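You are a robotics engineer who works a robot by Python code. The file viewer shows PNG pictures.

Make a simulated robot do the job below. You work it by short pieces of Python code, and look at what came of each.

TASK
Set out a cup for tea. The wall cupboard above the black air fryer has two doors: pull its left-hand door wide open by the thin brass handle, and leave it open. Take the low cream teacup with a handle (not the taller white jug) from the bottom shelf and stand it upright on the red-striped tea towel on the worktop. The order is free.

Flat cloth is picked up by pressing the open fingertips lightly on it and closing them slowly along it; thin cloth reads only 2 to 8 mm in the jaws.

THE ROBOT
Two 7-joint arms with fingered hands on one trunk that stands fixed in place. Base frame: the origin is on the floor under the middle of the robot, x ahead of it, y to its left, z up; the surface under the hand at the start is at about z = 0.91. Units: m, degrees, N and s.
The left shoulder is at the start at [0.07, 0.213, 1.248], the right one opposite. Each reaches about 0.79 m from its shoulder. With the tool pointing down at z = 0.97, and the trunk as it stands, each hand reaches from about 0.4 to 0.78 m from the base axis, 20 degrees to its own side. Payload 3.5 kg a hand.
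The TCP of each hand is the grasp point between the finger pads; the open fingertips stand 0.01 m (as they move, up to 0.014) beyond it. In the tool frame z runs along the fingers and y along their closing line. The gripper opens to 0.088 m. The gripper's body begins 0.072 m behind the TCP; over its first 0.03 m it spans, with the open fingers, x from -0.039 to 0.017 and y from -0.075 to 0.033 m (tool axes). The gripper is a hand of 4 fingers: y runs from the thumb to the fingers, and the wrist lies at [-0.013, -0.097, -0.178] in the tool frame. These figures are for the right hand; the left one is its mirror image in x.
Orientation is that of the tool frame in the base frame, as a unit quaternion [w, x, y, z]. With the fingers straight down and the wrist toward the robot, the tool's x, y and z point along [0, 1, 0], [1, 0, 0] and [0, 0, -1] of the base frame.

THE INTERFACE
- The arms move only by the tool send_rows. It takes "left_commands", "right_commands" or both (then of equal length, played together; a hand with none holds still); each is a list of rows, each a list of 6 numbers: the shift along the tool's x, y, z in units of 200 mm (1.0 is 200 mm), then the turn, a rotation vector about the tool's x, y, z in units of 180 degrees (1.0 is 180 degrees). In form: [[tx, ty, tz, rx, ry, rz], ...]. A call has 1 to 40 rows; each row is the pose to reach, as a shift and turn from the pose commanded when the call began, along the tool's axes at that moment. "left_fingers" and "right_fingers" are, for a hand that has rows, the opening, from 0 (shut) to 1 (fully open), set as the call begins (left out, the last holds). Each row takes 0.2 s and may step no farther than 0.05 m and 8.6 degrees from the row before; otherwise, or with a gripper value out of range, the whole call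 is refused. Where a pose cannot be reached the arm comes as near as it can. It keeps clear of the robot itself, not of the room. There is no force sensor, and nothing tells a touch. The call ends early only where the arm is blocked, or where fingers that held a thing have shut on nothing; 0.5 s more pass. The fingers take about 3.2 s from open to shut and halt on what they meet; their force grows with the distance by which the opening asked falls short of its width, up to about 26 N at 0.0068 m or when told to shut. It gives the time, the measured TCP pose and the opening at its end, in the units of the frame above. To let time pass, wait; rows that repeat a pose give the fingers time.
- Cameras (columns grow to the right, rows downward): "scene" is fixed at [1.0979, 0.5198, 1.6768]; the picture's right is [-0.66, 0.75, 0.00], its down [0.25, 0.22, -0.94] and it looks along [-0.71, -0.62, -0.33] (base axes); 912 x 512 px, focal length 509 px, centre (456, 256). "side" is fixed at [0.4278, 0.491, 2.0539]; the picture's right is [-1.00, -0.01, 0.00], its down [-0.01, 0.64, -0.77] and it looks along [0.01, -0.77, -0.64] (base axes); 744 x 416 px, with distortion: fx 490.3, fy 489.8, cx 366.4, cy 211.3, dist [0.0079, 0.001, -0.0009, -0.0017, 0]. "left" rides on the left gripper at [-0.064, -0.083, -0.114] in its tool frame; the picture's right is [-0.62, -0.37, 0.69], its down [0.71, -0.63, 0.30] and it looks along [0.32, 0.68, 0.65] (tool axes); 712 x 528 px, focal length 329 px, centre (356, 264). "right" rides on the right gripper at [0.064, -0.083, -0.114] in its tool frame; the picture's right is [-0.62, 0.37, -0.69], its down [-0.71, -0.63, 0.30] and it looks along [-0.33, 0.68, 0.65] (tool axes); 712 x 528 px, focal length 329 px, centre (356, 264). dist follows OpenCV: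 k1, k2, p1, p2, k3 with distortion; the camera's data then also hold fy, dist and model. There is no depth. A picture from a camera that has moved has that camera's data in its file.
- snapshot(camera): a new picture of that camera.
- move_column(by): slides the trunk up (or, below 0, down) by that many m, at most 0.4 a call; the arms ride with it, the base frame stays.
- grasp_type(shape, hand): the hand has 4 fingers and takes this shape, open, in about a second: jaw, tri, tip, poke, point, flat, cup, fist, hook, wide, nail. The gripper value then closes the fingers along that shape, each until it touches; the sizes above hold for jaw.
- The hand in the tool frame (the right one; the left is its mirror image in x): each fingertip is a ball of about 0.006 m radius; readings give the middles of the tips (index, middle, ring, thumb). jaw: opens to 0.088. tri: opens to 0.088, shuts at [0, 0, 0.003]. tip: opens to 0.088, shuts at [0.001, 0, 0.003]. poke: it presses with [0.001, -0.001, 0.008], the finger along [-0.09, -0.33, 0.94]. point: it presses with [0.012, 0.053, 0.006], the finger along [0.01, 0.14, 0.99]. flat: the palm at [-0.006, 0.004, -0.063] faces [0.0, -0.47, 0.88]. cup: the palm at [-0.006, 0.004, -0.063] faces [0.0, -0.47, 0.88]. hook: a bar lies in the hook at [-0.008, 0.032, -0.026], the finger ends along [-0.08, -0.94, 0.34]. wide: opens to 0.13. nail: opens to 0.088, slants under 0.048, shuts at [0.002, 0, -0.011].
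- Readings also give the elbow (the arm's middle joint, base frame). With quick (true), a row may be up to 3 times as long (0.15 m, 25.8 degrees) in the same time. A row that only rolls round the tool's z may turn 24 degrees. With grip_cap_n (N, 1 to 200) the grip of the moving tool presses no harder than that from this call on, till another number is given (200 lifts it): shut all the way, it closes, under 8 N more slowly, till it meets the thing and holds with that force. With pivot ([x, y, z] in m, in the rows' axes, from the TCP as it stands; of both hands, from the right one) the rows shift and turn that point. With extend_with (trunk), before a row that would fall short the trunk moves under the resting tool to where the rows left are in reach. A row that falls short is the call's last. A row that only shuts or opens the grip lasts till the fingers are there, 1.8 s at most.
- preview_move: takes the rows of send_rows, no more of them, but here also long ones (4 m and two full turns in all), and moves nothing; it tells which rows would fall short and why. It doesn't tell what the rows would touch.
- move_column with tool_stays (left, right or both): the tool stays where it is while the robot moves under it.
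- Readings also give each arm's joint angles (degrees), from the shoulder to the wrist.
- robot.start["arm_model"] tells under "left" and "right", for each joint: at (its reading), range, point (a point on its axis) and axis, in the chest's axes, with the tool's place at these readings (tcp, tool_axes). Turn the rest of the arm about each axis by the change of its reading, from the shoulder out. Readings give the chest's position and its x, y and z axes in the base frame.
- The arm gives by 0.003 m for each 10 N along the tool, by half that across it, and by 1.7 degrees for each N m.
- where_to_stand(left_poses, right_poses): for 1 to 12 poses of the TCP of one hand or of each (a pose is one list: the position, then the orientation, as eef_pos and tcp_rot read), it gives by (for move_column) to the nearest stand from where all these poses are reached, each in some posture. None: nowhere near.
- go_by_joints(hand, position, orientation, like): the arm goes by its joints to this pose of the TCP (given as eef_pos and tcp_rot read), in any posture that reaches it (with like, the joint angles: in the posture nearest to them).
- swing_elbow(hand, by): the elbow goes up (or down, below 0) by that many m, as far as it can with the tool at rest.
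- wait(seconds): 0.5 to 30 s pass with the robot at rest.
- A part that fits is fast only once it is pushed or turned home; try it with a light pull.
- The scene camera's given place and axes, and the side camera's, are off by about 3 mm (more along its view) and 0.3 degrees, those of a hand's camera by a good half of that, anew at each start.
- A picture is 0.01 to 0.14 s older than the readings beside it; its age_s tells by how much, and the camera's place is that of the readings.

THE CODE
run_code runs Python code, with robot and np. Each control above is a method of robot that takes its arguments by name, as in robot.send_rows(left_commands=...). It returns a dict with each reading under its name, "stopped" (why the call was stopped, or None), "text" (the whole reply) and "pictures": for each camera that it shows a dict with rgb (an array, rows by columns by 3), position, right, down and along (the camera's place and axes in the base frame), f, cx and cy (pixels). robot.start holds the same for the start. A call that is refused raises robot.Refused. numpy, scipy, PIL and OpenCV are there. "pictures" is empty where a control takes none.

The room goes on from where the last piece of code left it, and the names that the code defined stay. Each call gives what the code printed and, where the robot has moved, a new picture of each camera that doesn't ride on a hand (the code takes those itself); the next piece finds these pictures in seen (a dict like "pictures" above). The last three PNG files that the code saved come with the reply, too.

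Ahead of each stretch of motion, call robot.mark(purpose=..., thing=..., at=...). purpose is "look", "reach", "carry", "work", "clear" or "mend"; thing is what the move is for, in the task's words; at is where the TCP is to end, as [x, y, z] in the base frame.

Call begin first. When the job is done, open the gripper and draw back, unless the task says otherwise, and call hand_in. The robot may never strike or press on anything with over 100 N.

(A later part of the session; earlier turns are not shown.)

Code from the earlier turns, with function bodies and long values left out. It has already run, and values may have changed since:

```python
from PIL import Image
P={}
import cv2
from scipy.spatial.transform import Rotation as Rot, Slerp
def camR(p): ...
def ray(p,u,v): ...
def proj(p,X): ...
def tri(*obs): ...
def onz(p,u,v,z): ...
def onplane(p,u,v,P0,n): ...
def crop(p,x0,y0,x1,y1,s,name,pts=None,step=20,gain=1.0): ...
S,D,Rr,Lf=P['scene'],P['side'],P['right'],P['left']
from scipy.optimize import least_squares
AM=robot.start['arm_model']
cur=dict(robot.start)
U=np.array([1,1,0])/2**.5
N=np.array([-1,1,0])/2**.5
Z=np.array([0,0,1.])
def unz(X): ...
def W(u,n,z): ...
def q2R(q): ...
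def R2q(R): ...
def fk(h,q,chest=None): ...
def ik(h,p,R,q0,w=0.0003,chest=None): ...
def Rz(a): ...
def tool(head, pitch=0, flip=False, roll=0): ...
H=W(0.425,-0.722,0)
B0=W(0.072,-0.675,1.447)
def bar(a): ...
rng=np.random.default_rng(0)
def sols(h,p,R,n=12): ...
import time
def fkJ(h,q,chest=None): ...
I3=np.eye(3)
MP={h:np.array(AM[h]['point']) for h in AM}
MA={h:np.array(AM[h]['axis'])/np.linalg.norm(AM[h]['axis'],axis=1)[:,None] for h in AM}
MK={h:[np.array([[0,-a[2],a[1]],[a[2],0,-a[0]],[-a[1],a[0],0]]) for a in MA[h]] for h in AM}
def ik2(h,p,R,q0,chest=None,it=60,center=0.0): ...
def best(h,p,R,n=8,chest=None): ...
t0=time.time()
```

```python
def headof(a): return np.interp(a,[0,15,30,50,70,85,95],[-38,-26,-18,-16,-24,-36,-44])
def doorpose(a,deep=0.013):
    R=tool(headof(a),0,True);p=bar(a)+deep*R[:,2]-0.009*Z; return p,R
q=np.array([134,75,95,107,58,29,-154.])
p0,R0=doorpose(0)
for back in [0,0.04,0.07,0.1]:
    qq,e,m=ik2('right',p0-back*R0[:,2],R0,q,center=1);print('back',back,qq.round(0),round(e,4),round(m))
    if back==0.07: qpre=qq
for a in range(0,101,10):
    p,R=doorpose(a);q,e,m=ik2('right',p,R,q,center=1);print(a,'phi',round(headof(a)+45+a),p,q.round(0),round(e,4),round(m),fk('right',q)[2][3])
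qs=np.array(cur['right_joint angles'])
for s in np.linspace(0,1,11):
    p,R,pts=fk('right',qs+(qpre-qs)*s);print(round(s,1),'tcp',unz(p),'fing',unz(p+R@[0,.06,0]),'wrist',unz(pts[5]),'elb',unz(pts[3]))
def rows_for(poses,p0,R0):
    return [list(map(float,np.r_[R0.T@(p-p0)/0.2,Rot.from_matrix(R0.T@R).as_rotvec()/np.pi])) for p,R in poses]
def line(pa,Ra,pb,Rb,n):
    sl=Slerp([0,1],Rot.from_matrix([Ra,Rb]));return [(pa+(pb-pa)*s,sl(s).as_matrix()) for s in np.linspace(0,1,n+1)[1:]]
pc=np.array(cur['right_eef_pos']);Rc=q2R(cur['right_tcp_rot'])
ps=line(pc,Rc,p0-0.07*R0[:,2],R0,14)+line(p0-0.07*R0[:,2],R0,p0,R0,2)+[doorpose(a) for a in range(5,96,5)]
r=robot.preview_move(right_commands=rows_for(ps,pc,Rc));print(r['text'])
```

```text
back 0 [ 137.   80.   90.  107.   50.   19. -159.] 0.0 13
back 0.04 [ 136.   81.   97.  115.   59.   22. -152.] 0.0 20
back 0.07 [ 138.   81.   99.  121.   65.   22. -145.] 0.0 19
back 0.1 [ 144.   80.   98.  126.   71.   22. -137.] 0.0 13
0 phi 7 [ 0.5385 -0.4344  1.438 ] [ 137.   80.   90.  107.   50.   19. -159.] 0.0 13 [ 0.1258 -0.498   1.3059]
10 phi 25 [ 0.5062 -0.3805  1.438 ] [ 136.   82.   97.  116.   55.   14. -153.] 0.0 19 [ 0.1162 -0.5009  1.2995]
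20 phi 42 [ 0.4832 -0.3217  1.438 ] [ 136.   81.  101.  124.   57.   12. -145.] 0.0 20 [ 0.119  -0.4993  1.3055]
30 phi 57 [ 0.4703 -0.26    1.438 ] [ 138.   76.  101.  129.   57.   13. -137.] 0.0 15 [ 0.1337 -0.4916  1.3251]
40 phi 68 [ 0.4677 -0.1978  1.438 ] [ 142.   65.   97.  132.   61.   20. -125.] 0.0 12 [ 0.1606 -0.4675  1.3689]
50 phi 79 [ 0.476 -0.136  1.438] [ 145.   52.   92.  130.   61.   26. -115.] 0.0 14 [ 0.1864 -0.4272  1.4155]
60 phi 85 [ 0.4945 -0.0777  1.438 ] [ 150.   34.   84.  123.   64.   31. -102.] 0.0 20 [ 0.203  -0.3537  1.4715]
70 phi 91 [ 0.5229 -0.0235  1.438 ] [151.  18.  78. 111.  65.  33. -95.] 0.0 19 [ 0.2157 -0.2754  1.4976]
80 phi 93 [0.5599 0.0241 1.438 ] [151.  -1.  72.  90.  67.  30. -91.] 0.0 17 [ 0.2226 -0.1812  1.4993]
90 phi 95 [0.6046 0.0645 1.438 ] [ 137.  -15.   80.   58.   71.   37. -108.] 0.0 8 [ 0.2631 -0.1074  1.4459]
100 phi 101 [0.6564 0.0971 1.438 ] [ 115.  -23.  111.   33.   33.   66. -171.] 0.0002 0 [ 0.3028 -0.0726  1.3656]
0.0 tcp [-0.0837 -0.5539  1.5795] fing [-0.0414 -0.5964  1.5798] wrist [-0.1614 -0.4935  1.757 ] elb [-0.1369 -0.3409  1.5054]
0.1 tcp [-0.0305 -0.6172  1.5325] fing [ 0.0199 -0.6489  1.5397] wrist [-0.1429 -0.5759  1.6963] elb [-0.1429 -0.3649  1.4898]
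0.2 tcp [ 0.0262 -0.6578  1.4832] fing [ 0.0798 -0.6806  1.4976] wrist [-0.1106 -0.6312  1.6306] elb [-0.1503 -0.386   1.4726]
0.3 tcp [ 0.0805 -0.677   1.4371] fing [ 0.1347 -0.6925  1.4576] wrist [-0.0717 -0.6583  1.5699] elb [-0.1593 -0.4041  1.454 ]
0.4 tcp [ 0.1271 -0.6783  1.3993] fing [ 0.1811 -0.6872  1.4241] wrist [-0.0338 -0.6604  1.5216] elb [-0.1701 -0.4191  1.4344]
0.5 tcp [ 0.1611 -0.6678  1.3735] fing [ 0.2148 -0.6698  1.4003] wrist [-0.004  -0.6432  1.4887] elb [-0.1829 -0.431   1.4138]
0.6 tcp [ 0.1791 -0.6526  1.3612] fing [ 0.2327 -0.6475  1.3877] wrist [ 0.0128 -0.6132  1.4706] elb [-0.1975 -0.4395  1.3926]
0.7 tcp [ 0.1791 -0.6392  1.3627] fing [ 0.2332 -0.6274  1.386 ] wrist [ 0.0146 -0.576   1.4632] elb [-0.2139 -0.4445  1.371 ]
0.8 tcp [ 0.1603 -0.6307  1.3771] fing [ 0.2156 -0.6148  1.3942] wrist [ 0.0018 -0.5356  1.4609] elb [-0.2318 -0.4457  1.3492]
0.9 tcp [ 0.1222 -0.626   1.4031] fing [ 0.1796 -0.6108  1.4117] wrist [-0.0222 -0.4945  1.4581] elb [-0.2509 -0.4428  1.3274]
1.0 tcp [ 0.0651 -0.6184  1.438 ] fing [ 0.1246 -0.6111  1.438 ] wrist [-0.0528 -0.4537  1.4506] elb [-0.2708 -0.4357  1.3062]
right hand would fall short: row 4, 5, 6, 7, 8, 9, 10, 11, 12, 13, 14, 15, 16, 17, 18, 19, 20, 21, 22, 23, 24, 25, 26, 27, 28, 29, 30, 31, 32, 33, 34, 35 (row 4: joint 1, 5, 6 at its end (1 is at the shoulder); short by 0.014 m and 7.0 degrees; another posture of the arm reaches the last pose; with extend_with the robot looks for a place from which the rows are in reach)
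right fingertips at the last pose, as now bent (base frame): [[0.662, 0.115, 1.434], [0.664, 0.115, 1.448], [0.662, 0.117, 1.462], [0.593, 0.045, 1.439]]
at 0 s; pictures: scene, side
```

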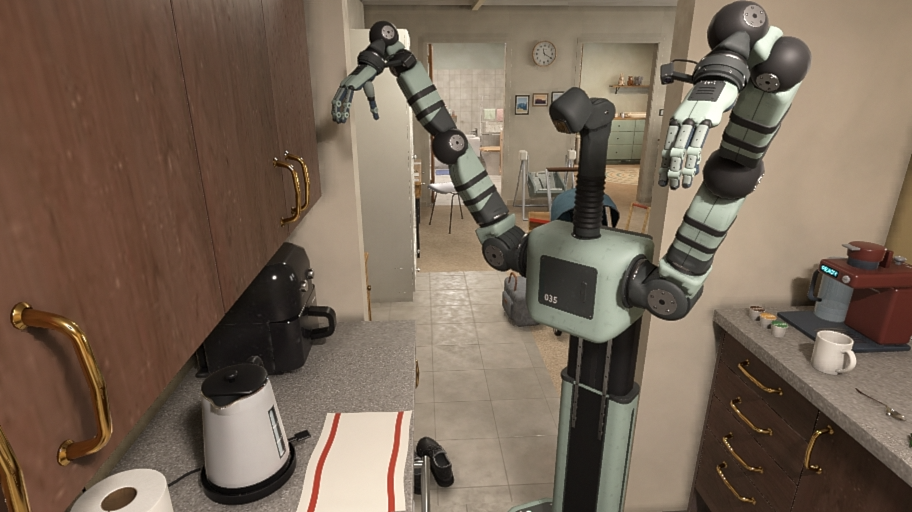

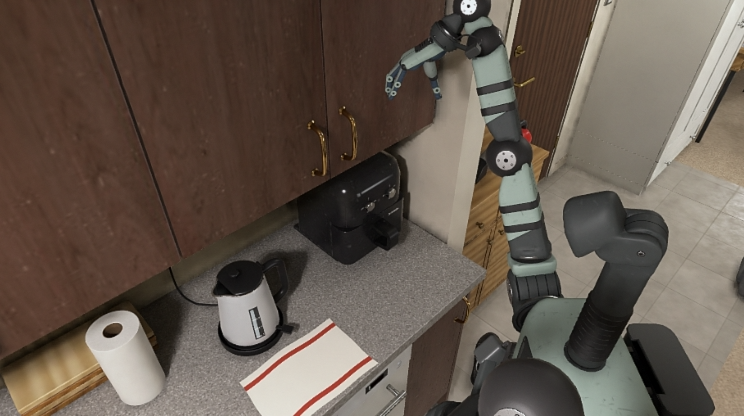

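```python
for nm,uv in dict(wallfront=(448,244),wallfront2=(462,252),wallback=(405,218),corner=(486,270),edge=(330,408)).items(): print(nm,unz(onz(D,*uv,0.92)))
print('scene wall',unz(onz(S,364,320,.92)),unz(onz(S,415,320,.92)))
print('towel',[unz(onz(Rr,u,v,.921)) for u,v in [(18,286),(152,288),(153,167),(35,140)]])
print('kettle knob',unz(tri((S,231,375),(D,235,273),(Rr,249,172))[0]))
def spheres(h,q,chest=None):
    p,R,pts,_=fkJ(h,q,chest); sx=1 if h=='right' else -1
    L=[([0.005,.05,0],.01),([-.023,.05,0],.01),([0,-.05,0],.01),([0.005,.05,-.04],.013),([-.025,.05,-.04],.013),([-.01,.015,-.08],.03),([-.01,-.03,-.11],.04),([0,-.04,-.06],.02),([-.013,-.065,-.135],.045),([.064,-.083,-.114],.03)]
    out=[(p+R@(np.array(a)*[sx,1,1]),r) for a,r in L]
    out+=[(pts[5],.045),(pts[4],.045),(pts[3],.055),((pts[3]+pts[4])/2,.045)]
    return out
def clear0(q):
    m=1
    for c,r in spheres('right',q):
        u,n,z=unz(c)
        m=min(m,n+0.715-r)
        for hu in (0.072,-0.02): m=min(m,np.linalg.norm([u-hu,n+0.675,max(0,abs(z-1.447)-.064)])-r-.006)
        m=min(m,np.linalg.norm([max(0,u+.36),max(0,n+.56)])-r)
    return m
print('start clr',clear0(qs))
res=[]
for u in [0.05,0.1,0.15,0.2]:
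  for n in [-0.58,-0.54,-0.5,-0.46]:
    for z in [1.42,1.46,1.52]:
      for hd in [-25,-10,5]:
        R=tool(hd,0,True);p=W(u,n,z)
        q,e,m=ik2('right',p,R,[150,60,85,125,60,15,-125],center=1)
        if e>1e-3 or m<6: continue
        path=[qs+(q-qs)*s for s in np.linspace(0,1,16)]
        c=min(clear0(x) for x in path); tc=np.array([fkJ('right',x)[0] for x in path])
        d=(p-pc)/np.linalg.norm(p-pc); dev=np.linalg.norm(np.cross(tc-pc,d),axis=1).max()
        res.append((round(c,3),u,n,z,hd,round(z-tc[:,2].min(),3),round(dev,3),q.round(0)))
res.sort(key=lambda x:-x[0])
for x in res[:60]:print(x)
```

```text
loat64(0.14), array([ 151.,   52.,   92.,  112.,   66.,   17., -127.]))
(np.float64(0.01), 0.05, -0.46, 1.52, -10, np.float64(0.054), np.float64(0.157), array([ 153.,   77.,  114.,  119.,   73.,  -15., -138.]))
(np.float64(0.009), 0.2, -0.54, 1.52, -25, np.float64(0.078), np.float64(0.127), array([ 147.,   55.,   91.,  107.,   60.,   16., -136.]))
(np.float64(0.006), 0.05, -0.46, 1.52, 5, np.float64(0.063), np.float64(0.161), array([ 146.,   83.,  115.,  112.,   62.,  -30., -148.]))
(np.float64(0.006), 0.1, -0.46, 1.52, 5, np.float64(0.074), np.float64(0.16), array([ 144.,   78.,  110.,  113.,   55.,  -23., -145.]))
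(np.float64(0.005), 0.05, -0.5, 1.52, -10, np.float64(0.062), np.float64(0.136), array([ 149.,   79.,  112.,  113.,   70.,  -15., -147.]))
(np.float64(0.005), 0.1, -0.5, 1.52, -25, np.float64(0.072), np.float64(0.134), array([ 157.,   66.,  100.,  119.,   75.,    6., -131.]))
(np.float64(0.005), 0.15, -0.5, 1.52, -25, np.float64(0.078), np.float64(0.137), array([ 154.,   60.,   96.,  116.,   70.,   12., -129.]))
(np.float64(0.004), 0.05, -0.54, 1.52, -25, np.float64(0.066), np.float64(0.106), array([ 154.,   75.,  103.,  113.,   75.,    1., -143.]))
(np.float64(0.003), 0.1, -0.46, 1.52, -10, np.float64(0.067), np.float64(0.155), array([ 150.,   72.,  110.,  120.,   68.,   -7., -135.]))
(np.float64(0.003), 0.15, -0.54, 1.52, -25, np.float64(0.08), np.float64(0.121), array([ 149.,   62.,   96.,  111.,   65.,   12., -138.]))
(np.float64(0.002), 0.1, -0.54, 1.52, -25, np.float64(0.076), np.float64(0.113), array([ 151.,   69.,  100.,  113.,   70.,    7., -140.]))
(np.float64(0.002), 0.15, -0.5, 1.52, 5, np.float64(0.082), np.float64(0.145), array([ 143.,   73.,   99.,  106.,   47.,  -20., -150.]))
(np.float64(0.001), 0.05, -0.58, 1.52, -25, np.float64(0.069), np.float64(0.07), array([ 150.,   76.,  103.,  107.,   70.,    1., -152.]))
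(np.float64(0.001), 0.15, -0.46, 1.52, 5, np.float64(0.081), np.float64(0.161), array([ 143.,   72.,  104.,  113.,   50.,  -16., -144.]))
(np.float64(0.001), 0.2, -0.46, 1.52, -10, np.float64(0.08), np.float64(0.158), array([ 146.,   59.,  100.,  115.,   58.,    6., -133.]))
(np.float64(-0.0), 0.1, -0.54, 1.52, -10, np.float64(0.076), np.float64(0.115), array([ 146.,   75.,  103.,  107.,   60.,  -10., -151.]))
(np.float64(-0.0), 0.15, -0.46, 1.52, -10, np.float64(0.076), np.float64(0.156), array([ 148.,   66.,  105.,  118.,   63.,   -0., -134.]))
(np.float64(-0.001), 0.2, -0.58, 1.52, -25, np.float64(0.074), np.float64(0.111), array([ 145.,   57.,   88.,  101.,   54.,   14., -144.]))
(np.float64(-0.001), 0.2, -0.54, 1.52, -10, np.float64(0.079), np.float64(0.13), array([ 144.,   63.,   92.,  104.,   48.,   -0., -148.]))
(np.float64(-0.002), 0.05, -0.54, 1.52, -10, np.float64(0.066), np.float64(0.105), array([ 147.,   80.,  108.,  106.,   67.,  -15., -155.]))
(np.float64(-0.002), 0.1, -0.5, 1.52, -10, np.float64(0.073), np.float64(0.137), array([ 147.,   74.,  107.,  114.,   64.,   -8., -144.]))
(np.float64(-0.002), 0.2, -0.54, 1.52, 5, np.float64(0.078), np.float64(0.131), array([ 144.,   66.,   86.,   97.,   36.,  -20., -154.]))
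(np.float64(-0.002), 0.2, -0.5, 1.52, 5, np.float64(0.083), np.float64(0.148), array([ 142.,   66.,   93.,  104.,   41.,  -15., -149.]))
(np.float64(-0.003), 0.15, -0.58, 1.52, -25, np.float64(0.079), np.float64(0.103), array([ 146.,   64.,   94.,  105.,   60.,   11., -146.]))
(np.float64(-0.003), 0.15, -0.54, 1.52, -10, np.float64(0.08), np.float64(0.124), array([ 144.,   69.,   98.,  107.,   54.,   -5., -149.]))
(np.float64(-0.003), 0.2, -0.5, 1.52, -10, np.float64(0.081), np.float64(0.146), array([ 144.,   61.,   97.,  110.,   53.,    3., -141.]))
(np.float64(-0.003), 0.2, -0.46, 1.52, 5, np.float64(0.084), np.float64(0.163), array([ 142.,   66.,   99.,  111.,   44.,  -11., -143.]))
(np.float64(-0.004), 0.05, -0.5, 1.52, 5, np.float64(0.066), np.float64(0.137), array([ 145.,   82.,  110.,  105.,   61.,  -31., -156.]))
(np.float64(-0.004), 0.1, -0.58, 1.52, -25, np.float64(0.077), np.float64(0.089), array([ 148.,   70.,   98.,  107.,   65.,    6., -148.]))
(np.float64(-0.004), 0.1, -0.5, 1.52, 5, np.float64(0.076), np.float64(0.14), array([ 144.,   78.,  105.,  107.,   53.,  -26., -152.]))
(np.float64(-0.004), 0.1, -0.46, 1.46, -10, np.float64(0.054), np.float64(0.153), array([ 143.,   82.,  112.,  133.,   62.,   -4., -132.]))
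(np.float64(-0.004), 0.15, -0.54, 1.52, 5, np.float64(0.078), np.float64(0.125), array([ 145.,   72.,   92.,   99.,   44.,  -24., -156.]))
(np.float64(-0.004), 0.2, -0.46, 1.46, -25, np.float64(0.072), np.float64(0.151), array([ 153.,   52.,   89.,  129.,   70.,   23., -111.]))
(np.float64(-0.005), 0.05, -0.5, 1.46, -25, np.float64(0.051), np.float64(0.131), array([ 151.,   82.,  109.,  133.,   77.,    2., -131.]))
(np.float64(-0.005), 0.15, -0.5, 1.52, -10, np.float64(0.079), np.float64(0.142), array([ 146.,   68.,  102.,  113.,   59.,   -2., -142.]))
(np.float64(-0.007), 0.15, -0.58, 1.52, -10, np.float64(0.076), np.float64(0.106), array([ 145.,   69.,   91.,   99.,   49.,   -8., -155.]))
(np.float64(-0.007), 0.15, -0.46, 1.46, -10, np.float64(0.066), np.float64(0.155), array([ 143.,   74.,  105.,  131.,   58.,    4., -131.]))
(np.float64(-0.007), 0.2, -0.46, 1.46, -10, np.float64(0.072), np.float64(0.162), array([ 142.,   66.,   98.,  127.,   54.,   12., -131.]))
(np.float64(-0.008), 0.2, -0.58, 1.52, -10, np.float64(0.073), np.float64(0.114), array([ 145.,   63.,   86.,   97.,   43.,   -5., -153.]))
(np.float64(-0.008), 0.2, -0.5, 1.46, -25, np.float64(0.077), np.float64(0.143), array([ 147.,   57.,   90.,  124.,   64.,   24., -123.]))
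(np.float64(-0.009), 0.05, -0.46, 1.46, -10, np.float64(0.04), np.float64(0.155), array([ 144.,   89.,  119.,  132.,   66.,  -14., -135.]))
(np.float64(-0.009), 0.1, -0.58, 1.52, -10, np.float64(0.073), np.float64(0.091), array([ 146.,   75.,   97.,  100.,   56.,  -13., -158.]))
(np.float64(-0.009), 0.15, -0.46, 1.46, -25, np.float64(0.069), np.float64(0.146), array([ 156.,   61.,   94.,  134.,   74.,   16., -112.]))
(np.float64(-0.01), 0.05, -0.54, 1.52, 5, np.float64(0.062), np.float64(0.104), array([ 149.,   81.,  101.,   97.,   60.,  -34., -163.]))
(np.float64(-0.01), 0.2, -0.46, 1.42, -25, np.float64(0.071), np.float64(0.154), array([ 152.,   54.,   85.,  136.,   69.,   28., -106.]))
(np.float64(-0.011), 0.1, -0.5, 1.46, -25, np.float64(0.066), np.float64(0.131), array([ 151.,   74.,  101.,  132.,   72.,   10., -126.]))
(np.float64(-0.011), 0.15, -0.58, 1.52, 5, np.float64(0.069), np.float64(0.107), array([ 150.,   70.,   80.,   91.,   38.,  -30., -160.]))
(np.float64(-0.012), 0.05, -0.58, 1.52, -10, np.float64(0.064), np.float64(0.071), array([ 148.,   79.,  102.,   99.,   63.,  -17., -162.]))
(np.float64(-0.012), 0.1, -0.54, 1.52, 5, np.float64(0.073), np.float64(0.116), array([ 146.,   77.,   97.,   99.,   51.,  -29., -159.]))
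(np.float64(-0.012), 0.2, -0.5, 1.46, -10, np.float64(0.075), np.float64(0.149), array([ 139.,   69.,   95.,  122.,   48.,    9., -140.]))
(np.float64(-0.012), 0.2, -0.46, 1.46, 5, np.float64(0.074), np.float64(0.168), array([ 137.,   73.,   96.,  122.,   38.,   -5., -144.]))
(np.float64(-0.014), 0.15, -0.5, 1.46, -25, np.float64(0.075), np.float64(0.136), array([ 149.,   66.,   95.,  129.,   68.,   18., -124.]))
(np.float64(-0.014), 0.2, -0.58, 1.52, 5, np.float64(0.069), np.float64(0.114), array([ 148.,   64.,   75.,   89.,   30.,  -26., -156.]))
(np.float64(-0.015), 0.1, -0.58, 1.52, 5, np.float64(0.064), np.float64(0.094), array([ 153.,   75.,   83.,   90.,   47.,  -34., -164.]))
(np.float64(-0.015), 0.15, -0.5, 1.46, -10, np.float64(0.071), np.float64(0.142), array([ 140.,   77.,  101.,  125.,   53.,    3., -140.]))
(np.float64(-0.016), 0.1, -0.54, 1.46, -25, np.float64(0.072), np.float64(0.111), array([ 144.,   77.,  102.,  126.,   66.,   11., -137.]))
(np.float64(-0.016), 0.15, -0.5, 1.42, -25, np.float64(0.073), np.float64(0.139), array([ 146.,   70.,   94.,  136.,   66.,   22., -122.]))
at 0 s; pictures: none, as the robot has not moved
```

```python
for nm,uv in dict(wallfront=(448,244),wallfront2=(462,252),wallback=(405,218),corner=(486,270),edge=(330,408)).items(): print(nm,unz(onz(D,*uv,0.92)))
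print('scene wall',unz(onz(S,364,320,.92)),unz(onz(S,415,320,.92)))
print('towel',[unz(onz(Rr,u,v,.921)) for u,v in [(18,286),(152,288),(153,167),(35,140)]])
print('kettle knob',unz(tri((S,231,375),(D,235,273),(Rr,249,172))[0]))
print('head',tri((S,570,108),(D,593,218)))
print('start clr',clear0(qs)); print(res[:3])
from scipy.optimize import minimize
def evalvia(qv,qe):
    path=[qs+(qv-qs)*s for s in np.linspace(0,1,7)]+[qv+(qe-qv)*s for s in np.linspace(0,1,7)[1:]]
    F=[fkJ('right',x) for x in path]; tc=np.array([f[0] for f in F])
    L=np.linalg.norm(np.diff(tc,axis=0),axis=1).sum()
    A=sum(np.linalg.norm(cv2.Rodrigues(F[i][1].T@F[i+1][1])[0]) for i in range(len(F)-1))
    c=np.array([clear0(x) for x in path]); return L,A,c,tc
lo,hi=np.array(AM['right']['range']).T
def cost(qv):
    L,A,c,tc=evalvia(qv,qpre)
    return L+0.1*A+200*(np.maximum(0,0.05-c[:-1])**2).sum()+0.0003*(np.linalg.norm(qv-qs)+np.linalg.norm(qv-qpre))
o=minimize(cost,np.array([160,45,70,80,50,-70,-100.]),bounds=list(zip(lo+3,hi-3)),method='Powell',options=dict(maxfev=2500))
qv=o.x;L,A,c,tc=evalvia(qv,qpre);print(qv.round(1),L,np.degrees(A),c,unz(tc))
```

```text
wallfront [-0.3718 -0.6083  0.92  ]
wallfront2 [-0.3746 -0.5525  0.92  ]
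wallback [-0.3681 -0.798   0.92  ]
corner [-0.3638 -0.4506  0.92  ]
edge [ 0.2882 -0.4498  0.92  ]
scene wall [-0.3833 -0.6146  0.92  ] [-0.3725 -0.4468  0.92  ]
towel [array([ 0.1116, -0.4523,  0.921 ]), array([ 0.1096, -0.6515,  0.921 ]), array([ 0.4059, -0.6591,  0.921 ]), array([ 0.4036, -0.4585,  0.921 ])]
kettle knob [ 0.2987 -0.7751  1.1533]
head (array([ 0.1218, -0.0233,  1.6146]), [0.0016, 0.0016])
start clr 0.09148104988719576
[(np.float64(0.016), 0.2, -0.46, 1.52, -25, np.float64(0.075), np.float64(0.149), array([ 156.,   48.,   92.,  116.,   71.,   16., -118.])), (np.float64(0.012), 0.15, -0.46, 1.52, -25, np.float64(0.073), np.float64(0.148), array([ 159.,   56.,   96.,  120.,   75.,   11., -119.])), (np.float64(0.011), 0.2, -0.5, 1.52, -25, np.float64(0.078), np.float64(0.14), array([ 151.,   52.,   92.,  112.,   66.,   17., -127.]))]
[ -40.4  -20.   144.    65.2    3.  -112.   -31.5] 2.0999287281724754 577.5247761094909 [0.0915 0.0323 0.0625 0.2611 0.399  0.48   0.5454 0.4306 0.3375 0.22
 0.1655 0.1359 0.0457] [[-0.0837 -0.5539  1.5795]
 [ 0.156  -0.5752  1.3673]
 [ 0.2569 -0.4429  1.1141]
 [ 0.2421 -0.2346  0.9866]
 [ 0.2038 -0.0897  0.9971]
 [ 0.1747 -0.0603  1.0189]
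 [ 0.0942 -0.07    0.9779]
 [ 0.2075 -0.1489  1.0236]
 [ 0.2793 -0.1713  1.0769]
 [ 0.3174 -0.2267  1.0906]
 [ 0.3227 -0.3711  1.1374]
 [ 0.2462 -0.5362  1.2766]
 [ 0.0651 -0.6184  1.438 ]]
at 0 s; pictures: none, as the robot has not moved
```

```python
def cost(qv):
    L,A,c,tc=evalvia(qv,qpre)
    return L+0.1*A+300*(np.maximum(0,0.045-c[:-1])**2).sum()+0.0003*(np.linalg.norm(qv-qs)+np.linalg.norm(qv-qpre))
outs=[]
for q0 in [[165,45,70,80,50,-70,-100.],[165,40,100,60,60,-30,-100.],[165,30,60,80,60,0,-90.]]:
    o=minimize(lambda x:cost(x*50),np.array(q0)/50,bounds=list(zip((lo+3)/50,(hi-3)/50)),method='SLSQP',options=dict(maxiter=60,eps=1e-3))
    qv=o.x*50;L,A,c,tc=evalvia(qv,qpre);print(round(o.fun,3),qv.round(1),round(L,3),np.degrees(A).round(),c,'\n',unz(tc)[::2]);outs.append(qv)
```

```text
0.712 [ 167.    57.6   77.    64.4   80.1  -35.2 -130.1] 0.361 145.0 [0.0915 0.0571 0.0427 0.0444 0.054  0.0657 0.0724 0.0556 0.0465 0.0425
 0.0408 0.0412 0.0457] 
 [[-0.0837 -0.5539  1.5795]
 [ 0.0126 -0.6235  1.5525]
 [ 0.0719 -0.6189  1.5346]
 [ 0.047  -0.5752  1.5233]
 [ 0.0688 -0.6144  1.4748]
 [ 0.0746 -0.63    1.4485]
 [ 0.0651 -0.6184  1.438 ]]
0.711 [ 167.    58.    76.7   65.    80.2  -35.7 -130.8] 0.359 145.0 [0.0915 0.0561 0.0424 0.0445 0.0542 0.0658 0.072  0.0554 0.0464 0.0425
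 0.041  0.0412 0.0457] 
 [[-0.0837 -0.5539  1.5795]
 [ 0.0121 -0.6237  1.5506]
 [ 0.0715 -0.6187  1.5313]
 [ 0.0467 -0.5748  1.5195]
 [ 0.0686 -0.614   1.4719]
 [ 0.0746 -0.6297  1.4469]
 [ 0.0651 -0.6184  1.438 ]]
0.712 [ 167.    58.8   77.1   65.4   79.   -35.9 -129. ] 0.361 146.0 [0.0915 0.0554 0.0421 0.0444 0.0546 0.0663 0.0729 0.0565 0.0474 0.0431
 0.0413 0.0414 0.0457] 
 [[-0.0837 -0.5539  1.5795]
 [ 0.0121 -0.6237  1.55  ]
 [ 0.0715 -0.6181  1.5324]
 [ 0.0464 -0.5743  1.5231]
 [ 0.0687 -0.6131  1.4746]
 [ 0.0745 -0.629   1.4482]
 [ 0.0651 -0.6184  1.438 ]]
at 0 s; pictures: none, as the robot has not moved
```

```python
def upd(r,show=True):
    cur.update({k:v for k,v in r.items() if k not in('pictures',)})
    if show:
        print('stopped',r['stopped'],'| t',r['clock'],'| R',r['right_eef_pos'],unz(r['right_eef_pos']),r['right_tcp_rot'],'w',r['right_grip_width'],'q',r['right_joint angles'],'chest',r['chest position'])
    return r
def snap(c,name=None):
    p=robot.snapshot(camera=c)['pictures'][c]
    if name: Image.fromarray(p['rgb']).save(name)
    return p
qv=np.array([165,57,78,66,78,-36,-129.]);print(evalvia(qv,qpre)[2])
pv,Rv,_=fk('right',qv)
ppre=p0-0.07*R0[:,2]
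robot.mark(purpose='reach',thing="thin brass handle of the left-hand door",at=p0.tolist())
r=upd(robot.go_by_joints(hand='right',position=pv.tolist(),orientation=R2q(Rv),like=qv.tolist()));print(r['text'])
qn=np.array(cur['right_joint angles'])
print([round(clear0(qn+(qpre-qn)*s),3) for s in np.linspace(0,1,9)])
pc=np.array(cur['right_eef_pos']);Rc=q2R(cur['right_tcp_rot'])
ps=line(pc,Rc,ppre,R0,9)+line(ppre,R0,p0,R0,2)+[doorpose(a) for a in range(5,96,5)]
print(robot.preview_move(right_commands=rows_for(ps,pc,Rc))['text'])
```

```text
[0.0915 0.0557 0.0437 0.0461 0.0506 0.0631 0.0829 0.0628 0.0466 0.0381
 0.0377 0.0446 0.0457]
Traceback (most recent call last):
  File "code10", line 15, in <module>
    r=upd(robot.go_by_joints(hand='right',position=pv.tolist(),orientation=R2q(Rv),like=qv.tolist()));print(r['text'])
          ~~~~~~~~~~~~~~~~~~^^^^^^^^^^^^^^^^^^^^^^^^^^^^^^^^^^^^^^^^^^^^^^^^^^^^^^^^^^^^^^^^^^^^^^^^
Refused: it found no way there; nothing moved
at 0 s; pictures: scene, side
```

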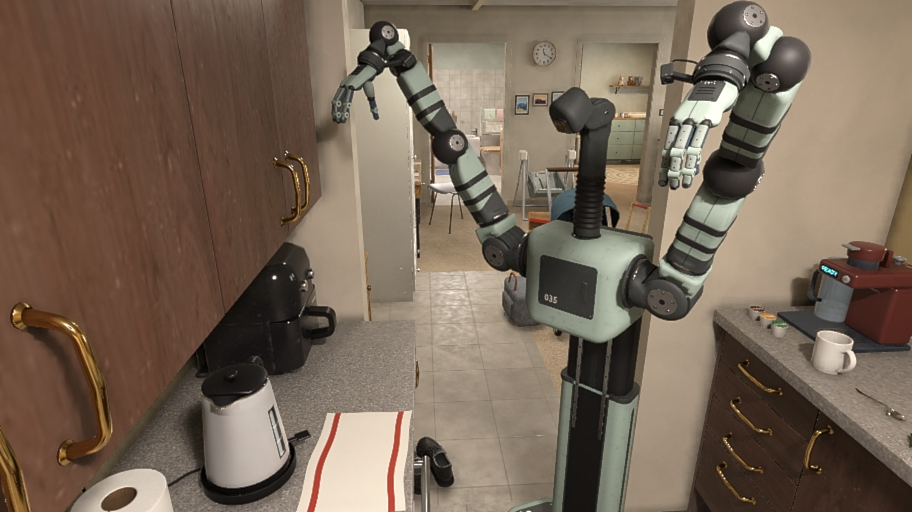

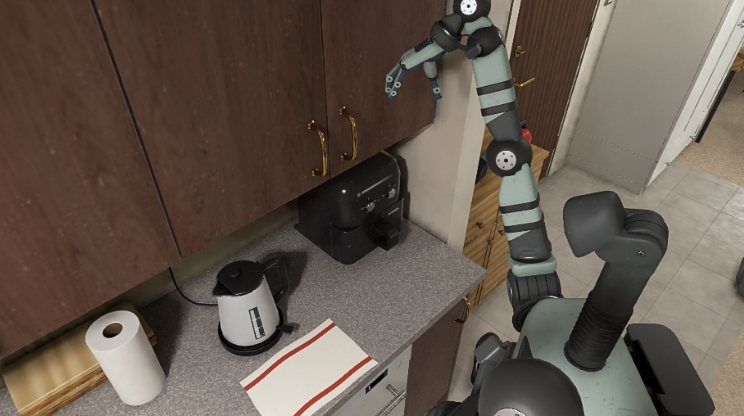

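```python
pc=np.array(cur['right_eef_pos']);Rc=q2R(cur['right_tcp_rot'])
path=[qs+(qv-qs)*s for s in np.linspace(0,1,13)[1:]]+[qv+(qpre-qv)*s for s in np.linspace(0,1,9)[1:]]
ps=[fk('right',q)[:2] for q in path]
print(robot.preview_move(right_commands=rows_for(ps,pc,Rc))['text'])
ps2=ps+line(ppre,R0,p0,R0,2)+[doorpose(a) for a in range(10,96,5)]
r=robot.preview_move(right_commands=rows_for(ps2,pc,Rc));print(r['text']);print(r.keys())
print(robot.where_to_stand(right_poses=[list(map(float,doorpose(a)[0]))+R2q(doorpose(a)[1]) for a in range(0,96,10)])['text'])
```

```text
right hand would fall short: row 11, 12, 13, 14, 15, 16, 17, 18, 19, 20 (row 11: joint 1, 5 at its end (1 is at the shoulder); short by 0.014 m and 7.0 degrees; another posture of the arm reaches the last pose; with extend_with the robot looks for a place from which the rows are in reach)
right fingertips at the last pose, as now bent (base frame): [[0.512, -0.354, 1.435], [0.513, -0.354, 1.449], [0.511, -0.352, 1.463], [0.45, -0.431, 1.44]]
right hand would fall short: row 11, 12, 13, 14, 15, 16, 17, 18, 19, 20, 21, 25, 26, 27, 28, 29, 30, 31, 32, 33, 34, 35, 36, 37, 38, 39, 40 (row 11: joint 1, 5 at its end (1 is at the shoulder); short by 0.014 m and 7.0 degrees; another posture of the arm reaches the last pose; with extend_with the robot looks for a place from which the rows are in reach)
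right fingertips at the last pose, as now bent (base frame): [[0.662, 0.115, 1.434], [0.664, 0.115, 1.448], [0.662, 0.117, 1.462], [0.593, 0.045, 1.439]]
dict_keys(['stopped', 'text', 'right hand would fall short', 'right fingertips at the last pose, as now bent (base frame)', 'pictures'])
by: 0.0
at 0 s; pictures: scene, side
```

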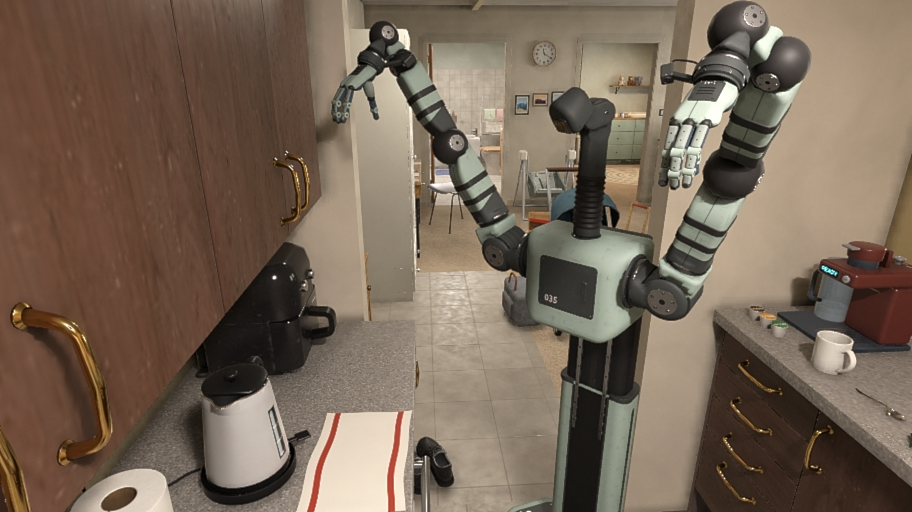

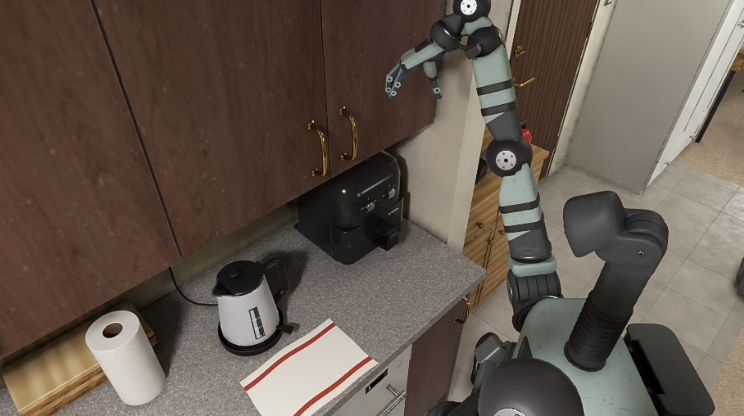

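```python
def segd(c,a,b):
    t=np.clip((c-a)@(b-a)/((b-a)@(b-a)),0,1);return np.linalg.norm(a+t*(b-a)-c)
def selfd(q):
    p,R,pts,_=fkJ('right',q);c=p+R@[.064,-.083,-.114]
    return round(float(segd(c,pts[3],pts[4])),3), round(float(segd(pts[6]+R@[0,.012,.016],pts[3],pts[4])),3)
print([selfd(q) for q in [qs]+path])
q=qpre.copy()
for a in range(0,101,10):
    p,R=doorpose(a);q,e,m=ik2('right',p,R,q,center=1);print(a,selfd(q),end=' ')
print()
# self-motion at the start pose
pS,RS,_=fk('right',qs)
for sg in (1,-1):
    q=qs.copy();prev=None
    for k in range(60):
        J=fkJ('right',q)[3];nv=np.linalg.svd(J)[2][-1]
        if prev is None: nv*=sg*np.sign(nv[2])
        elif nv@prev<0: nv=-nv
        prev=nv;q=q+4*nv
        for _ in range(3):
            pp,RR,pts,J=fkJ('right',q);q=q+np.degrees(np.linalg.pinv(J)@np.r_[pS-pp,cv2.Rodrigues(RS@RR.T)[0][:,0]])
        if k%8==0: print(sg,q.round(0),pts[3])
```

```text
[(0.063, 0.08), (0.059, 0.087), (0.058, 0.094), (0.059, 0.1), (0.063, 0.106), (0.07, 0.112), (0.079, 0.117), (0.089, 0.122), (0.098, 0.126), (0.108, 0.13), (0.116, 0.134), (0.121, 0.137), (0.124, 0.14), (0.132, 0.143), (0.138, 0.145), (0.144, 0.146), (0.149, 0.147), (0.152, 0.147), (0.154, 0.147), (0.156, 0.146), (0.156, 0.145)]
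0 (0.153, 0.145) 10 (0.155, 0.146) 20 (0.156, 0.147) 30 (0.157, 0.146) 40 (0.16, 0.145) 50 (0.163, 0.144) 60 (0.167, 0.142) 70 (0.168, 0.141) 80 (0.168, 0.142) 90 (0.167, 0.14) 100 (0.129, 0.123) 
1 [ 169.   24.  -17.   13.   -5. -115.  -24.] [ 0.1472 -0.3401  1.5035]
1 [ 168.   22.  -21.   13.    5. -115.  -35.] [ 0.1503 -0.3341  1.5054]
1 [ 166.   24.  -18.    7.   -2. -117.  -28.] [ 0.1607 -0.3415  1.4983]
1 [ 170.   23.  -19.   15.   -3. -114.  -27.] [ 0.1441 -0.3377  1.5055]
1 [ 167.   23.  -21.   11.    6. -116.  -36.] [ 0.1551 -0.3354  1.5032]
1 [ 167.   24.  -17.    8.   -4. -117.  -25.] [ 0.1578 -0.3422  1.499 ]
1 [ 170.   23.  -20.   15.   -0. -114.  -30.] [ 0.1437 -0.3357  1.5066]
1 [ 166.   23.  -20.    9.    4. -117.  -34.] [ 0.1596 -0.3378  1.5005]
-1 [ 170.   23.  -20.   15.   -1. -114.  -29.] [ 0.1436 -0.336   1.5065]
-1 [ 167.   24.  -17.    8.   -4. -117.  -26.] [ 0.1583 -0.3421  1.4988]
-1 [ 167.   22.  -21.   11.    6. -116.  -36.] [ 0.1549 -0.3353  1.5033]
-1 [ 170.   23.  -18.   14.   -3. -114.  -26.] [ 0.1444 -0.3381  1.5053]
-1 [ 166.   24.  -18.    7.   -1. -117.  -29.] [ 0.1609 -0.3413  1.4983]
-1 [ 169.   22.  -21.   13.    5. -115.  -35.] [ 0.1498 -0.334   1.5056]
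-1 [ 169.   24.  -17.   13.   -5. -115.  -24.] [ 0.1477 -0.3404  1.5032]
-1 [ 166.   24.  -19.    7.    2. -117.  -31.] [ 0.1613 -0.3399  1.4989]
at 0 s; pictures: none, as the robot has not moved
```

```python
def bez(P_,n):
    from math import comb
    k=len(P_)-1
    return [sum(comb(k,i)*s**i*(1-s)**(k-i)*P_[i] for i in range(k+1)) for s in np.linspace(0,1,n+1)]
def evalpath(path):
    F=[fkJ('right',x) for x in path]; tc=np.array([f[0] for f in F])
    L=np.linalg.norm(np.diff(tc,axis=0),axis=1).sum()
    A=sum(np.linalg.norm(cv2.Rodrigues(F[i][1].T@F[i+1][1])[0]) for i in range(len(F)-1))
    return L,A,np.array([clear0(x) for x in path]),tc
def track(ps,q0,h='right',center=0):
    q=np.array(q0,float);out=[]
    for p,R in ps:
        q,e,m=ik2(h,p,R,q,it=20,center=center);out.append((q,e,m))
    return out
cands=[]
t0=time.time()
for trial,(q1max,q5max,lead) in enumerate([(160,70,0),(155,65,0),(160,70,1),(150,70,1),(165,75,2),(155,70,2)]):
    def mk(x): return bez([qs,x[:7]*50,x[7:]*50,qpre],14)
    def cost(x):
        path=mk(x);L,A,c,tc=evalpath(path);Q=np.array(path)
        pen=(np.maximum(0,Q[3:,0]-q1max)**2).sum()+(np.maximum(0,Q[:,4]-q5max)**2).sum()+(np.maximum(0,Q[1:]-hi+1)**2).sum()+(np.maximum(0,lo+1-Q[1:])**2).sum()
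        if lead: pen+=(np.maximum(0,np.minimum(85,(Q[:,3]-14.5)*2.5*lead-18.5)-Q[:,2])**2).sum()
        return L+0.1*A+300*(np.maximum(0,0.045-c[:-1])**2).sum()+0.0004*np.linalg.norm(np.diff(Q,axis=0),axis=1).sum()+0.001*pen
    x0=np.r_[160,45,70,40,50,-70,-80.,155,60,90,80,65,-20,-130]/50
    o=minimize(cost,x0,method='SLSQP',bounds=[(a-1.2,a+1.2) for a in x0],options=dict(maxiter=30,eps=1e-3))
    path=bez([qs,o.x[:7]*50,o.x[7:]*50,qpre],22);L,A,c,tc=evalpath(path)
    ps=[fk('right',q)[:2] for q in path[1:]]
    tr=track(ps,qs)
    ps2=ps+[doorpose(a) for a in np.linspace(0,95,18)]
    r=robot.preview_move(right_commands=rows_for(ps2,pc,Rc))
    print(trial,round(L,3),np.degrees(A).round(),c.min().round(3),tr[-1][0].round(0),round(max(t[1] for t in tr),4),str(r['right hand would fall short'])[:220] if 'right hand would fall short' in r else r['text'])
    cands.append(path)
print(time.time()-t0)
```

```text
0 0.284 146.0 0.044 [ 165.  -17.  -69.  120.  -74.   25. -102.] 0.0002 row 15, 16, 17, 27, 28, 29, 30, 31, 32, 33, 34, 35, 36, 37, 38, 39, 40 (row 15: joint 1, 5 at its end (1 is at the shoulder); short by 0.003 m and 3.0 degrees; another posture of the arm reaches the last pose; with exten
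1 0.3 165.0 0.043 [ 163.  -17.  -72.  120.  -77.   26. -102.] 0.0119 row 16, 17, 18, 19, 20, 21, 22, 27, 28, 29, 30, 31, 32, 33, 34, 35, 36, 37, 38, 39, 40 (row 16: joint 1, 5 at its end (1 is at the shoulder); short by 0.005 m and 9.0 degrees; another posture of the arm reaches the last 
2 0.285 161.0 0.043 [ 163.  -17.  -71.  120.  -76.   26. -102.] 0.0111 row 13, 14, 15, 16, 17, 18, 19, 20, 21, 22, 23, 27, 28, 29, 30, 31, 32, 33, 34, 35, 36, 37, 38, 39, 40 (row 13: joint 1, 5 at its end (1 is at the shoulder); short by 0.003 m and 8.0 degrees; another posture of the arm r
3 0.371 163.0 0.043 [ 170.   80.   64.  121.   59.   21. -143.] 0.0001 row 39 (row 39: the arm would meet the robot's body; short by 0.005 m and 1.0 degrees; another posture of the arm reaches the last pose; with extend_with the robot looks for a place from which the rows are in reach)
4 0.306 169.0 0.043 [ 163.  -17.  -72.  120.  -77.   26. -102.] 0.0132 row 13, 14, 15, 16, 17, 18, 19, 20, 21, 22, 23, 27, 28, 29, 30, 31, 32, 33, 34, 35, 36, 37, 38, 39, 40 (row 13: joint 1, 5 at its end (1 is at the shoulder); short by 0.003 m and 4.0 degrees; another posture of the arm r
5 0.31 174.0 0.043 [ 163.  -17.  -72.  120.  -77.   26. -102.] 0.0301 row 14, 15, 16, 17, 18, 19, 20, 21, 22, 23, 24, 25, 26, 27, 28, 29, 30, 31, 32, 33, 34, 35, 36, 37, 38, 39, 40 (row 14: joint 1, 5 at its end (1 is at the shoulder); short by 0.005 m and 9.0 degrees; another posture of t
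27.80931806564331
at 0 s; pictures: scene, side
```

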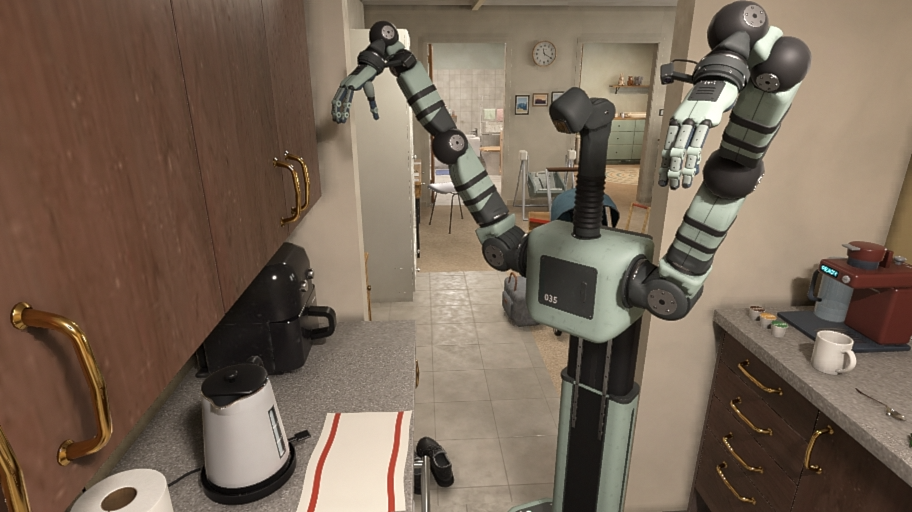

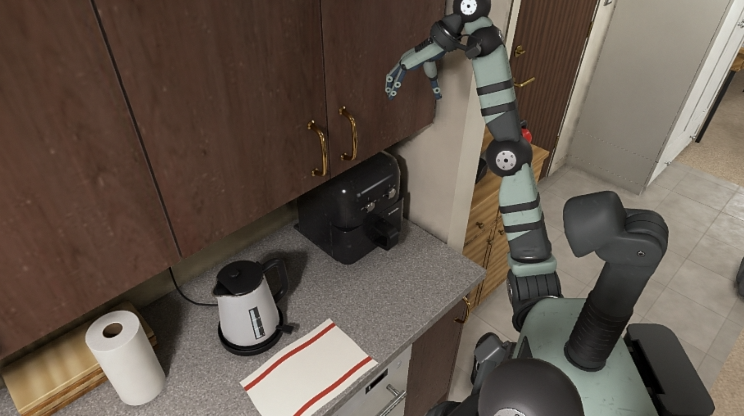

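```python
path=cands[3];ps=[fk('right',q)[:2] for q in path[1:]]
def steps(ps,p,R):
    out=[]
    for pp,RR in ps:
        out.append((np.linalg.norm(pp-p),np.degrees(Rot.from_matrix(R.T@RR).magnitude())));p,R=pp,RR
    return np.array(out)
tr=track(ps,qs)
for (p,R),s,q,t in zip(ps,steps(ps,pc,Rc),path[1:],tr): print(unz(p).round(3),s.round(3),q.round(0),t[0].round(0),round(clear0(t[0]),3))
def pv_(ps,p=None,R=None):
    p=np.array(cur['right_eef_pos']) if p is None else p; R=q2R(cur['right_tcp_rot']) if R is None else R
    return robot.preview_move(right_commands=rows_for(ps,p,R))['text'].split('\n')[0]
print(pv_(ps))
```

```text
[-0.014 -0.576  1.581] [ 0.07  20.125] [ 165.   25.   -1.   14.    9. -107.  -41.] [ 167.   27.    0.   19.   -2. -104.  -31.] 0.082
[ 0.038 -0.591  1.58 ] [ 0.053 15.214] [ 161.   27.   14.   15.   21. -100.  -54.] [166.  31.  14.  25.  -2. -94. -34.] 0.075
[ 0.074 -0.601  1.577] [ 0.038 11.065] [157.  29.  27.  17.  30. -93. -65.] [163.  36.  24.  31.  -3. -85. -36.] 0.068
[ 0.1   -0.608  1.57 ] [0.027 7.702] [155.  32.  39.  19.  39. -86. -75.] [161.  40.  30.  37.  -5. -78. -37.] 0.056
[ 0.117 -0.611  1.562] [0.019 5.061] [153.  35.  49.  22.  46. -80. -84.] [160.  44.  34.  42.  -7. -73. -38.] 0.047
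[ 0.128 -0.611  1.554] [0.014 3.199] [152.  38.  58.  26.  52. -74. -91.] [159.  46.  35.  47.  -9. -69. -40.] 0.044
[ 0.133 -0.609  1.545] [0.01  2.473] [151.  41.  65.  31.  57. -68. -97.] [161.  48.  34.  51. -11. -65. -41.] 0.045
[ 0.134 -0.605  1.537] [0.009 2.947] [ 150.   44.   71.   36.   61.  -62. -103.] [163.  49.  31.  56. -12. -63. -44.] 0.043
[ 0.131 -0.602  1.529] [0.009 3.854] [ 150.   47.   76.   41.   64.  -56. -107.] [167.  49.  26.  60. -13. -61. -47.] 0.044
[ 0.126 -0.599  1.522] [0.01  4.744] [ 150.   50.   80.   47.   67.  -50. -111.] [170.  52.  31.  65.   4. -59. -64.] 0.046
[ 0.119 -0.598  1.514] [0.011 5.5  ] [ 150.   54.   84.   54.   68.  -44. -114.] [170.  55.  41.  68.  26. -55. -83.] 0.051
[ 0.111 -0.598  1.506] [0.011 6.099] [ 150.   57.   86.   60.   69.  -39. -117.] [170.  57.  49.  70.  39. -50. -96.] 0.05
[ 0.103 -0.6    1.498] [0.011 6.548] [ 151.   60.   88.   67.   70.  -33. -119.] [ 170.   60.   54.   74.   47.  -43. -105.] 0.047
[ 0.096 -0.603  1.49 ] [0.011 6.867] [ 151.   63.   90.   73.   70.  -27. -121.] [ 170.   63.   58.   78.   53.  -36. -111.] 0.045
[ 0.089 -0.607  1.483] [0.011 7.083] [ 151.   66.   91.   80.   70.  -21. -124.] [ 170.   65.   61.   84.   56.  -29. -116.] 0.044
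[ 0.083 -0.61   1.475] [0.01  7.227] [ 150.   69.   92.   87.   69.  -16. -126.] [ 170.   68.   63.   89.   58.  -21. -120.] 0.044
[ 0.079 -0.614  1.468] [0.009 7.336] [ 150.   72.   92.   93.   69.  -10. -128.] [ 170.   71.   65.   95.   59.  -14. -124.] 0.045
[ 0.075 -0.616  1.46 ] [0.008 7.448] [ 149.   74.   93.   99.   68.   -4. -130.] [ 170.   73.   66.  101.   60.   -7. -127.] 0.047
[ 0.073 -0.618  1.454] [0.007 7.6  ] [ 147.   76.   94.  105.   67.    3. -133.] [ 170.   75.   66.  106.   60.   -0. -131.] 0.048
[ 0.07  -0.619  1.448] [0.007 7.829] [ 145.   78.   95.  111.   66.    9. -136.] [ 170.   77.   65.  112.   60.    7. -134.] 0.046
[ 0.068 -0.619  1.442] [0.006 8.165] [ 142.   80.   97.  116.   65.   15. -140.] [ 170.   79.   65.  117.   59.   14. -139.] 0.045
[ 0.065 -0.618  1.438] [0.005 8.639] [ 138.   81.   99.  121.   65.   22. -145.] [ 170.   80.   64.  121.   59.   21. -143.] 0.046
every row is in reach
at 0 s; pictures: scene, side
```

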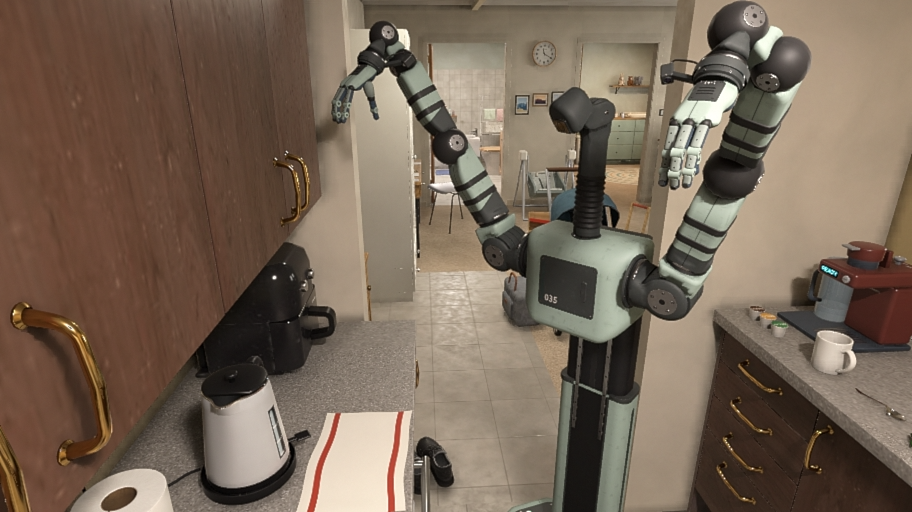

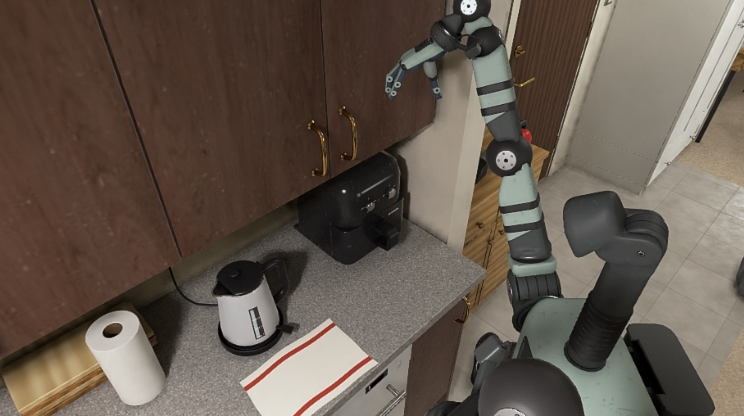

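```python
def resample(ps,p,R,dmax=0.03,amax=7.0):
    allp=[(p,R)]+list(ps); st=steps(ps,p,R); w=np.maximum(st[:,0]/dmax,st[:,1]/amax)+1e-9
    s=np.r_[0,np.cumsum(w)]; n=int(np.ceil(s[-1])); t=np.linspace(0,s[-1],n+1)[1:]; t[-1]=s[-1]
    sl=Slerp(s,Rot.from_matrix([x[1] for x in allp])); PP=np.array([x[0] for x in allp])
    return [(np.array([np.interp(x,s,PP[:,k]) for k in range(3)]),sl(x).as_matrix()) for x in t]
cmd={'p':pc.copy(),'R':Rc.copy()}
def go(ps,fingers=None,**kw):
    a=dict(right_commands=rows_for(ps,cmd['p'],cmd['R']),**kw)
    if fingers is not None:a['right_fingers']=fingers
    r=upd(robot.send_rows(**a))
    pm=np.array(r['right_eef_pos']);Rm=q2R(r['right_tcp_rot'])
    print('err',(pm-ps[-1][0]).round(4),np.degrees(Rot.from_matrix(Rm@ps[-1][1].T).as_rotvec()).round(2))
    if r['stopped']: cmd['p'],cmd['R']=pm,Rm; print(r['text'])
    else: cmd['p'],cmd['R']=ps[-1]
    return r
ps[-1]=(ppre,R0)
rs=resample(ps,pc,Rc);print(len(rs))
t1=pv_(rs);print(t1)
t2=pv_(rs+[doorpose(a) for a in np.linspace(0,80,40-len(rs))]);print(t2)
if t1.startswith('every') and t2.startswith('every'):
    robot.mark(purpose='reach',thing="thin brass handle of the left-hand door",at=p0.tolist())
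    r=go(rs,fingers=0.55);print(r['text'],r['pictures'].keys())
    R1=snap('right','r1.png')
```

```text
24
every row is in reach
every row is in reach
stopped None | t 3.6 | R [0.4978, -0.3533, 1.4975] [ 0.1022 -0.6018  1.4975] [0.339, 0.304, 0.868, 0.2] w 0.0474 q [169.8, 21.0, -43.6, 61.0, -84.0, -21.0, -22.5] chest [0.0026, -0.0008, 1.247]
err [0.0145 0.038  0.0595] [55.73 28.87 25.31]
clock: 3.6
left_eef_pos: [0.4109, 0.303, 1.5496]
left_tcp_rot: [-0.001, 0.707, 0.707, -0.001]
left_grip_width: 0.0877
left_shape: jaw
left_fingertips: [[-0.006, 0.0485, 0.002], [0.0089, 0.0505, 0.0028], [0.0229, 0.0501, 0.0005], [0.0001, -0.05, 0.0008]]
left_joint angles: [169.8, 18.2, -0.4, 34.7, -61.5, -103.7, 46.9]
left_elbow: [0.1455, 0.3033, 1.5215]
right_eef_pos: [0.4978, -0.3533, 1.4975]
right_tcp_rot: [0.339, 0.304, 0.868, 0.2]
right_grip_width: 0.0474
right_shape: jaw
right_fingertips: [[0.0053, 0.03, 0.0022], [-0.0092, 0.0294, 0.0032], [-0.0235, 0.0307, 0.0005], [-0.0001, -0.0312, 0.0023]]
right_joint angles: [169.8, 21.0, -43.6, 61.0, -84.0, -21.0, -22.5]
right_elbow: [0.1382, -0.3393, 1.5106]
right hand out of reach, approached as far as the arm can: row 15 (row 15: joint 1, 5 at its end (1 is at the shoulder); short by 0.012 m and 7.0 degrees)
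right joints allow a turn about the tool's z of: [70.0, -10.0]
trunk travel left (down, up): [-0.811, 0.029]
chest position: [0.0026, -0.0008, 1.247]
chest axes: [[1.0, -0.0001, -0.0023], [0.0001, 1.0, 0.0007], [0.0023, -0.0007, 1.0]] dict_keys([])
at 4 s; pictures: scene, side, r1.png
```

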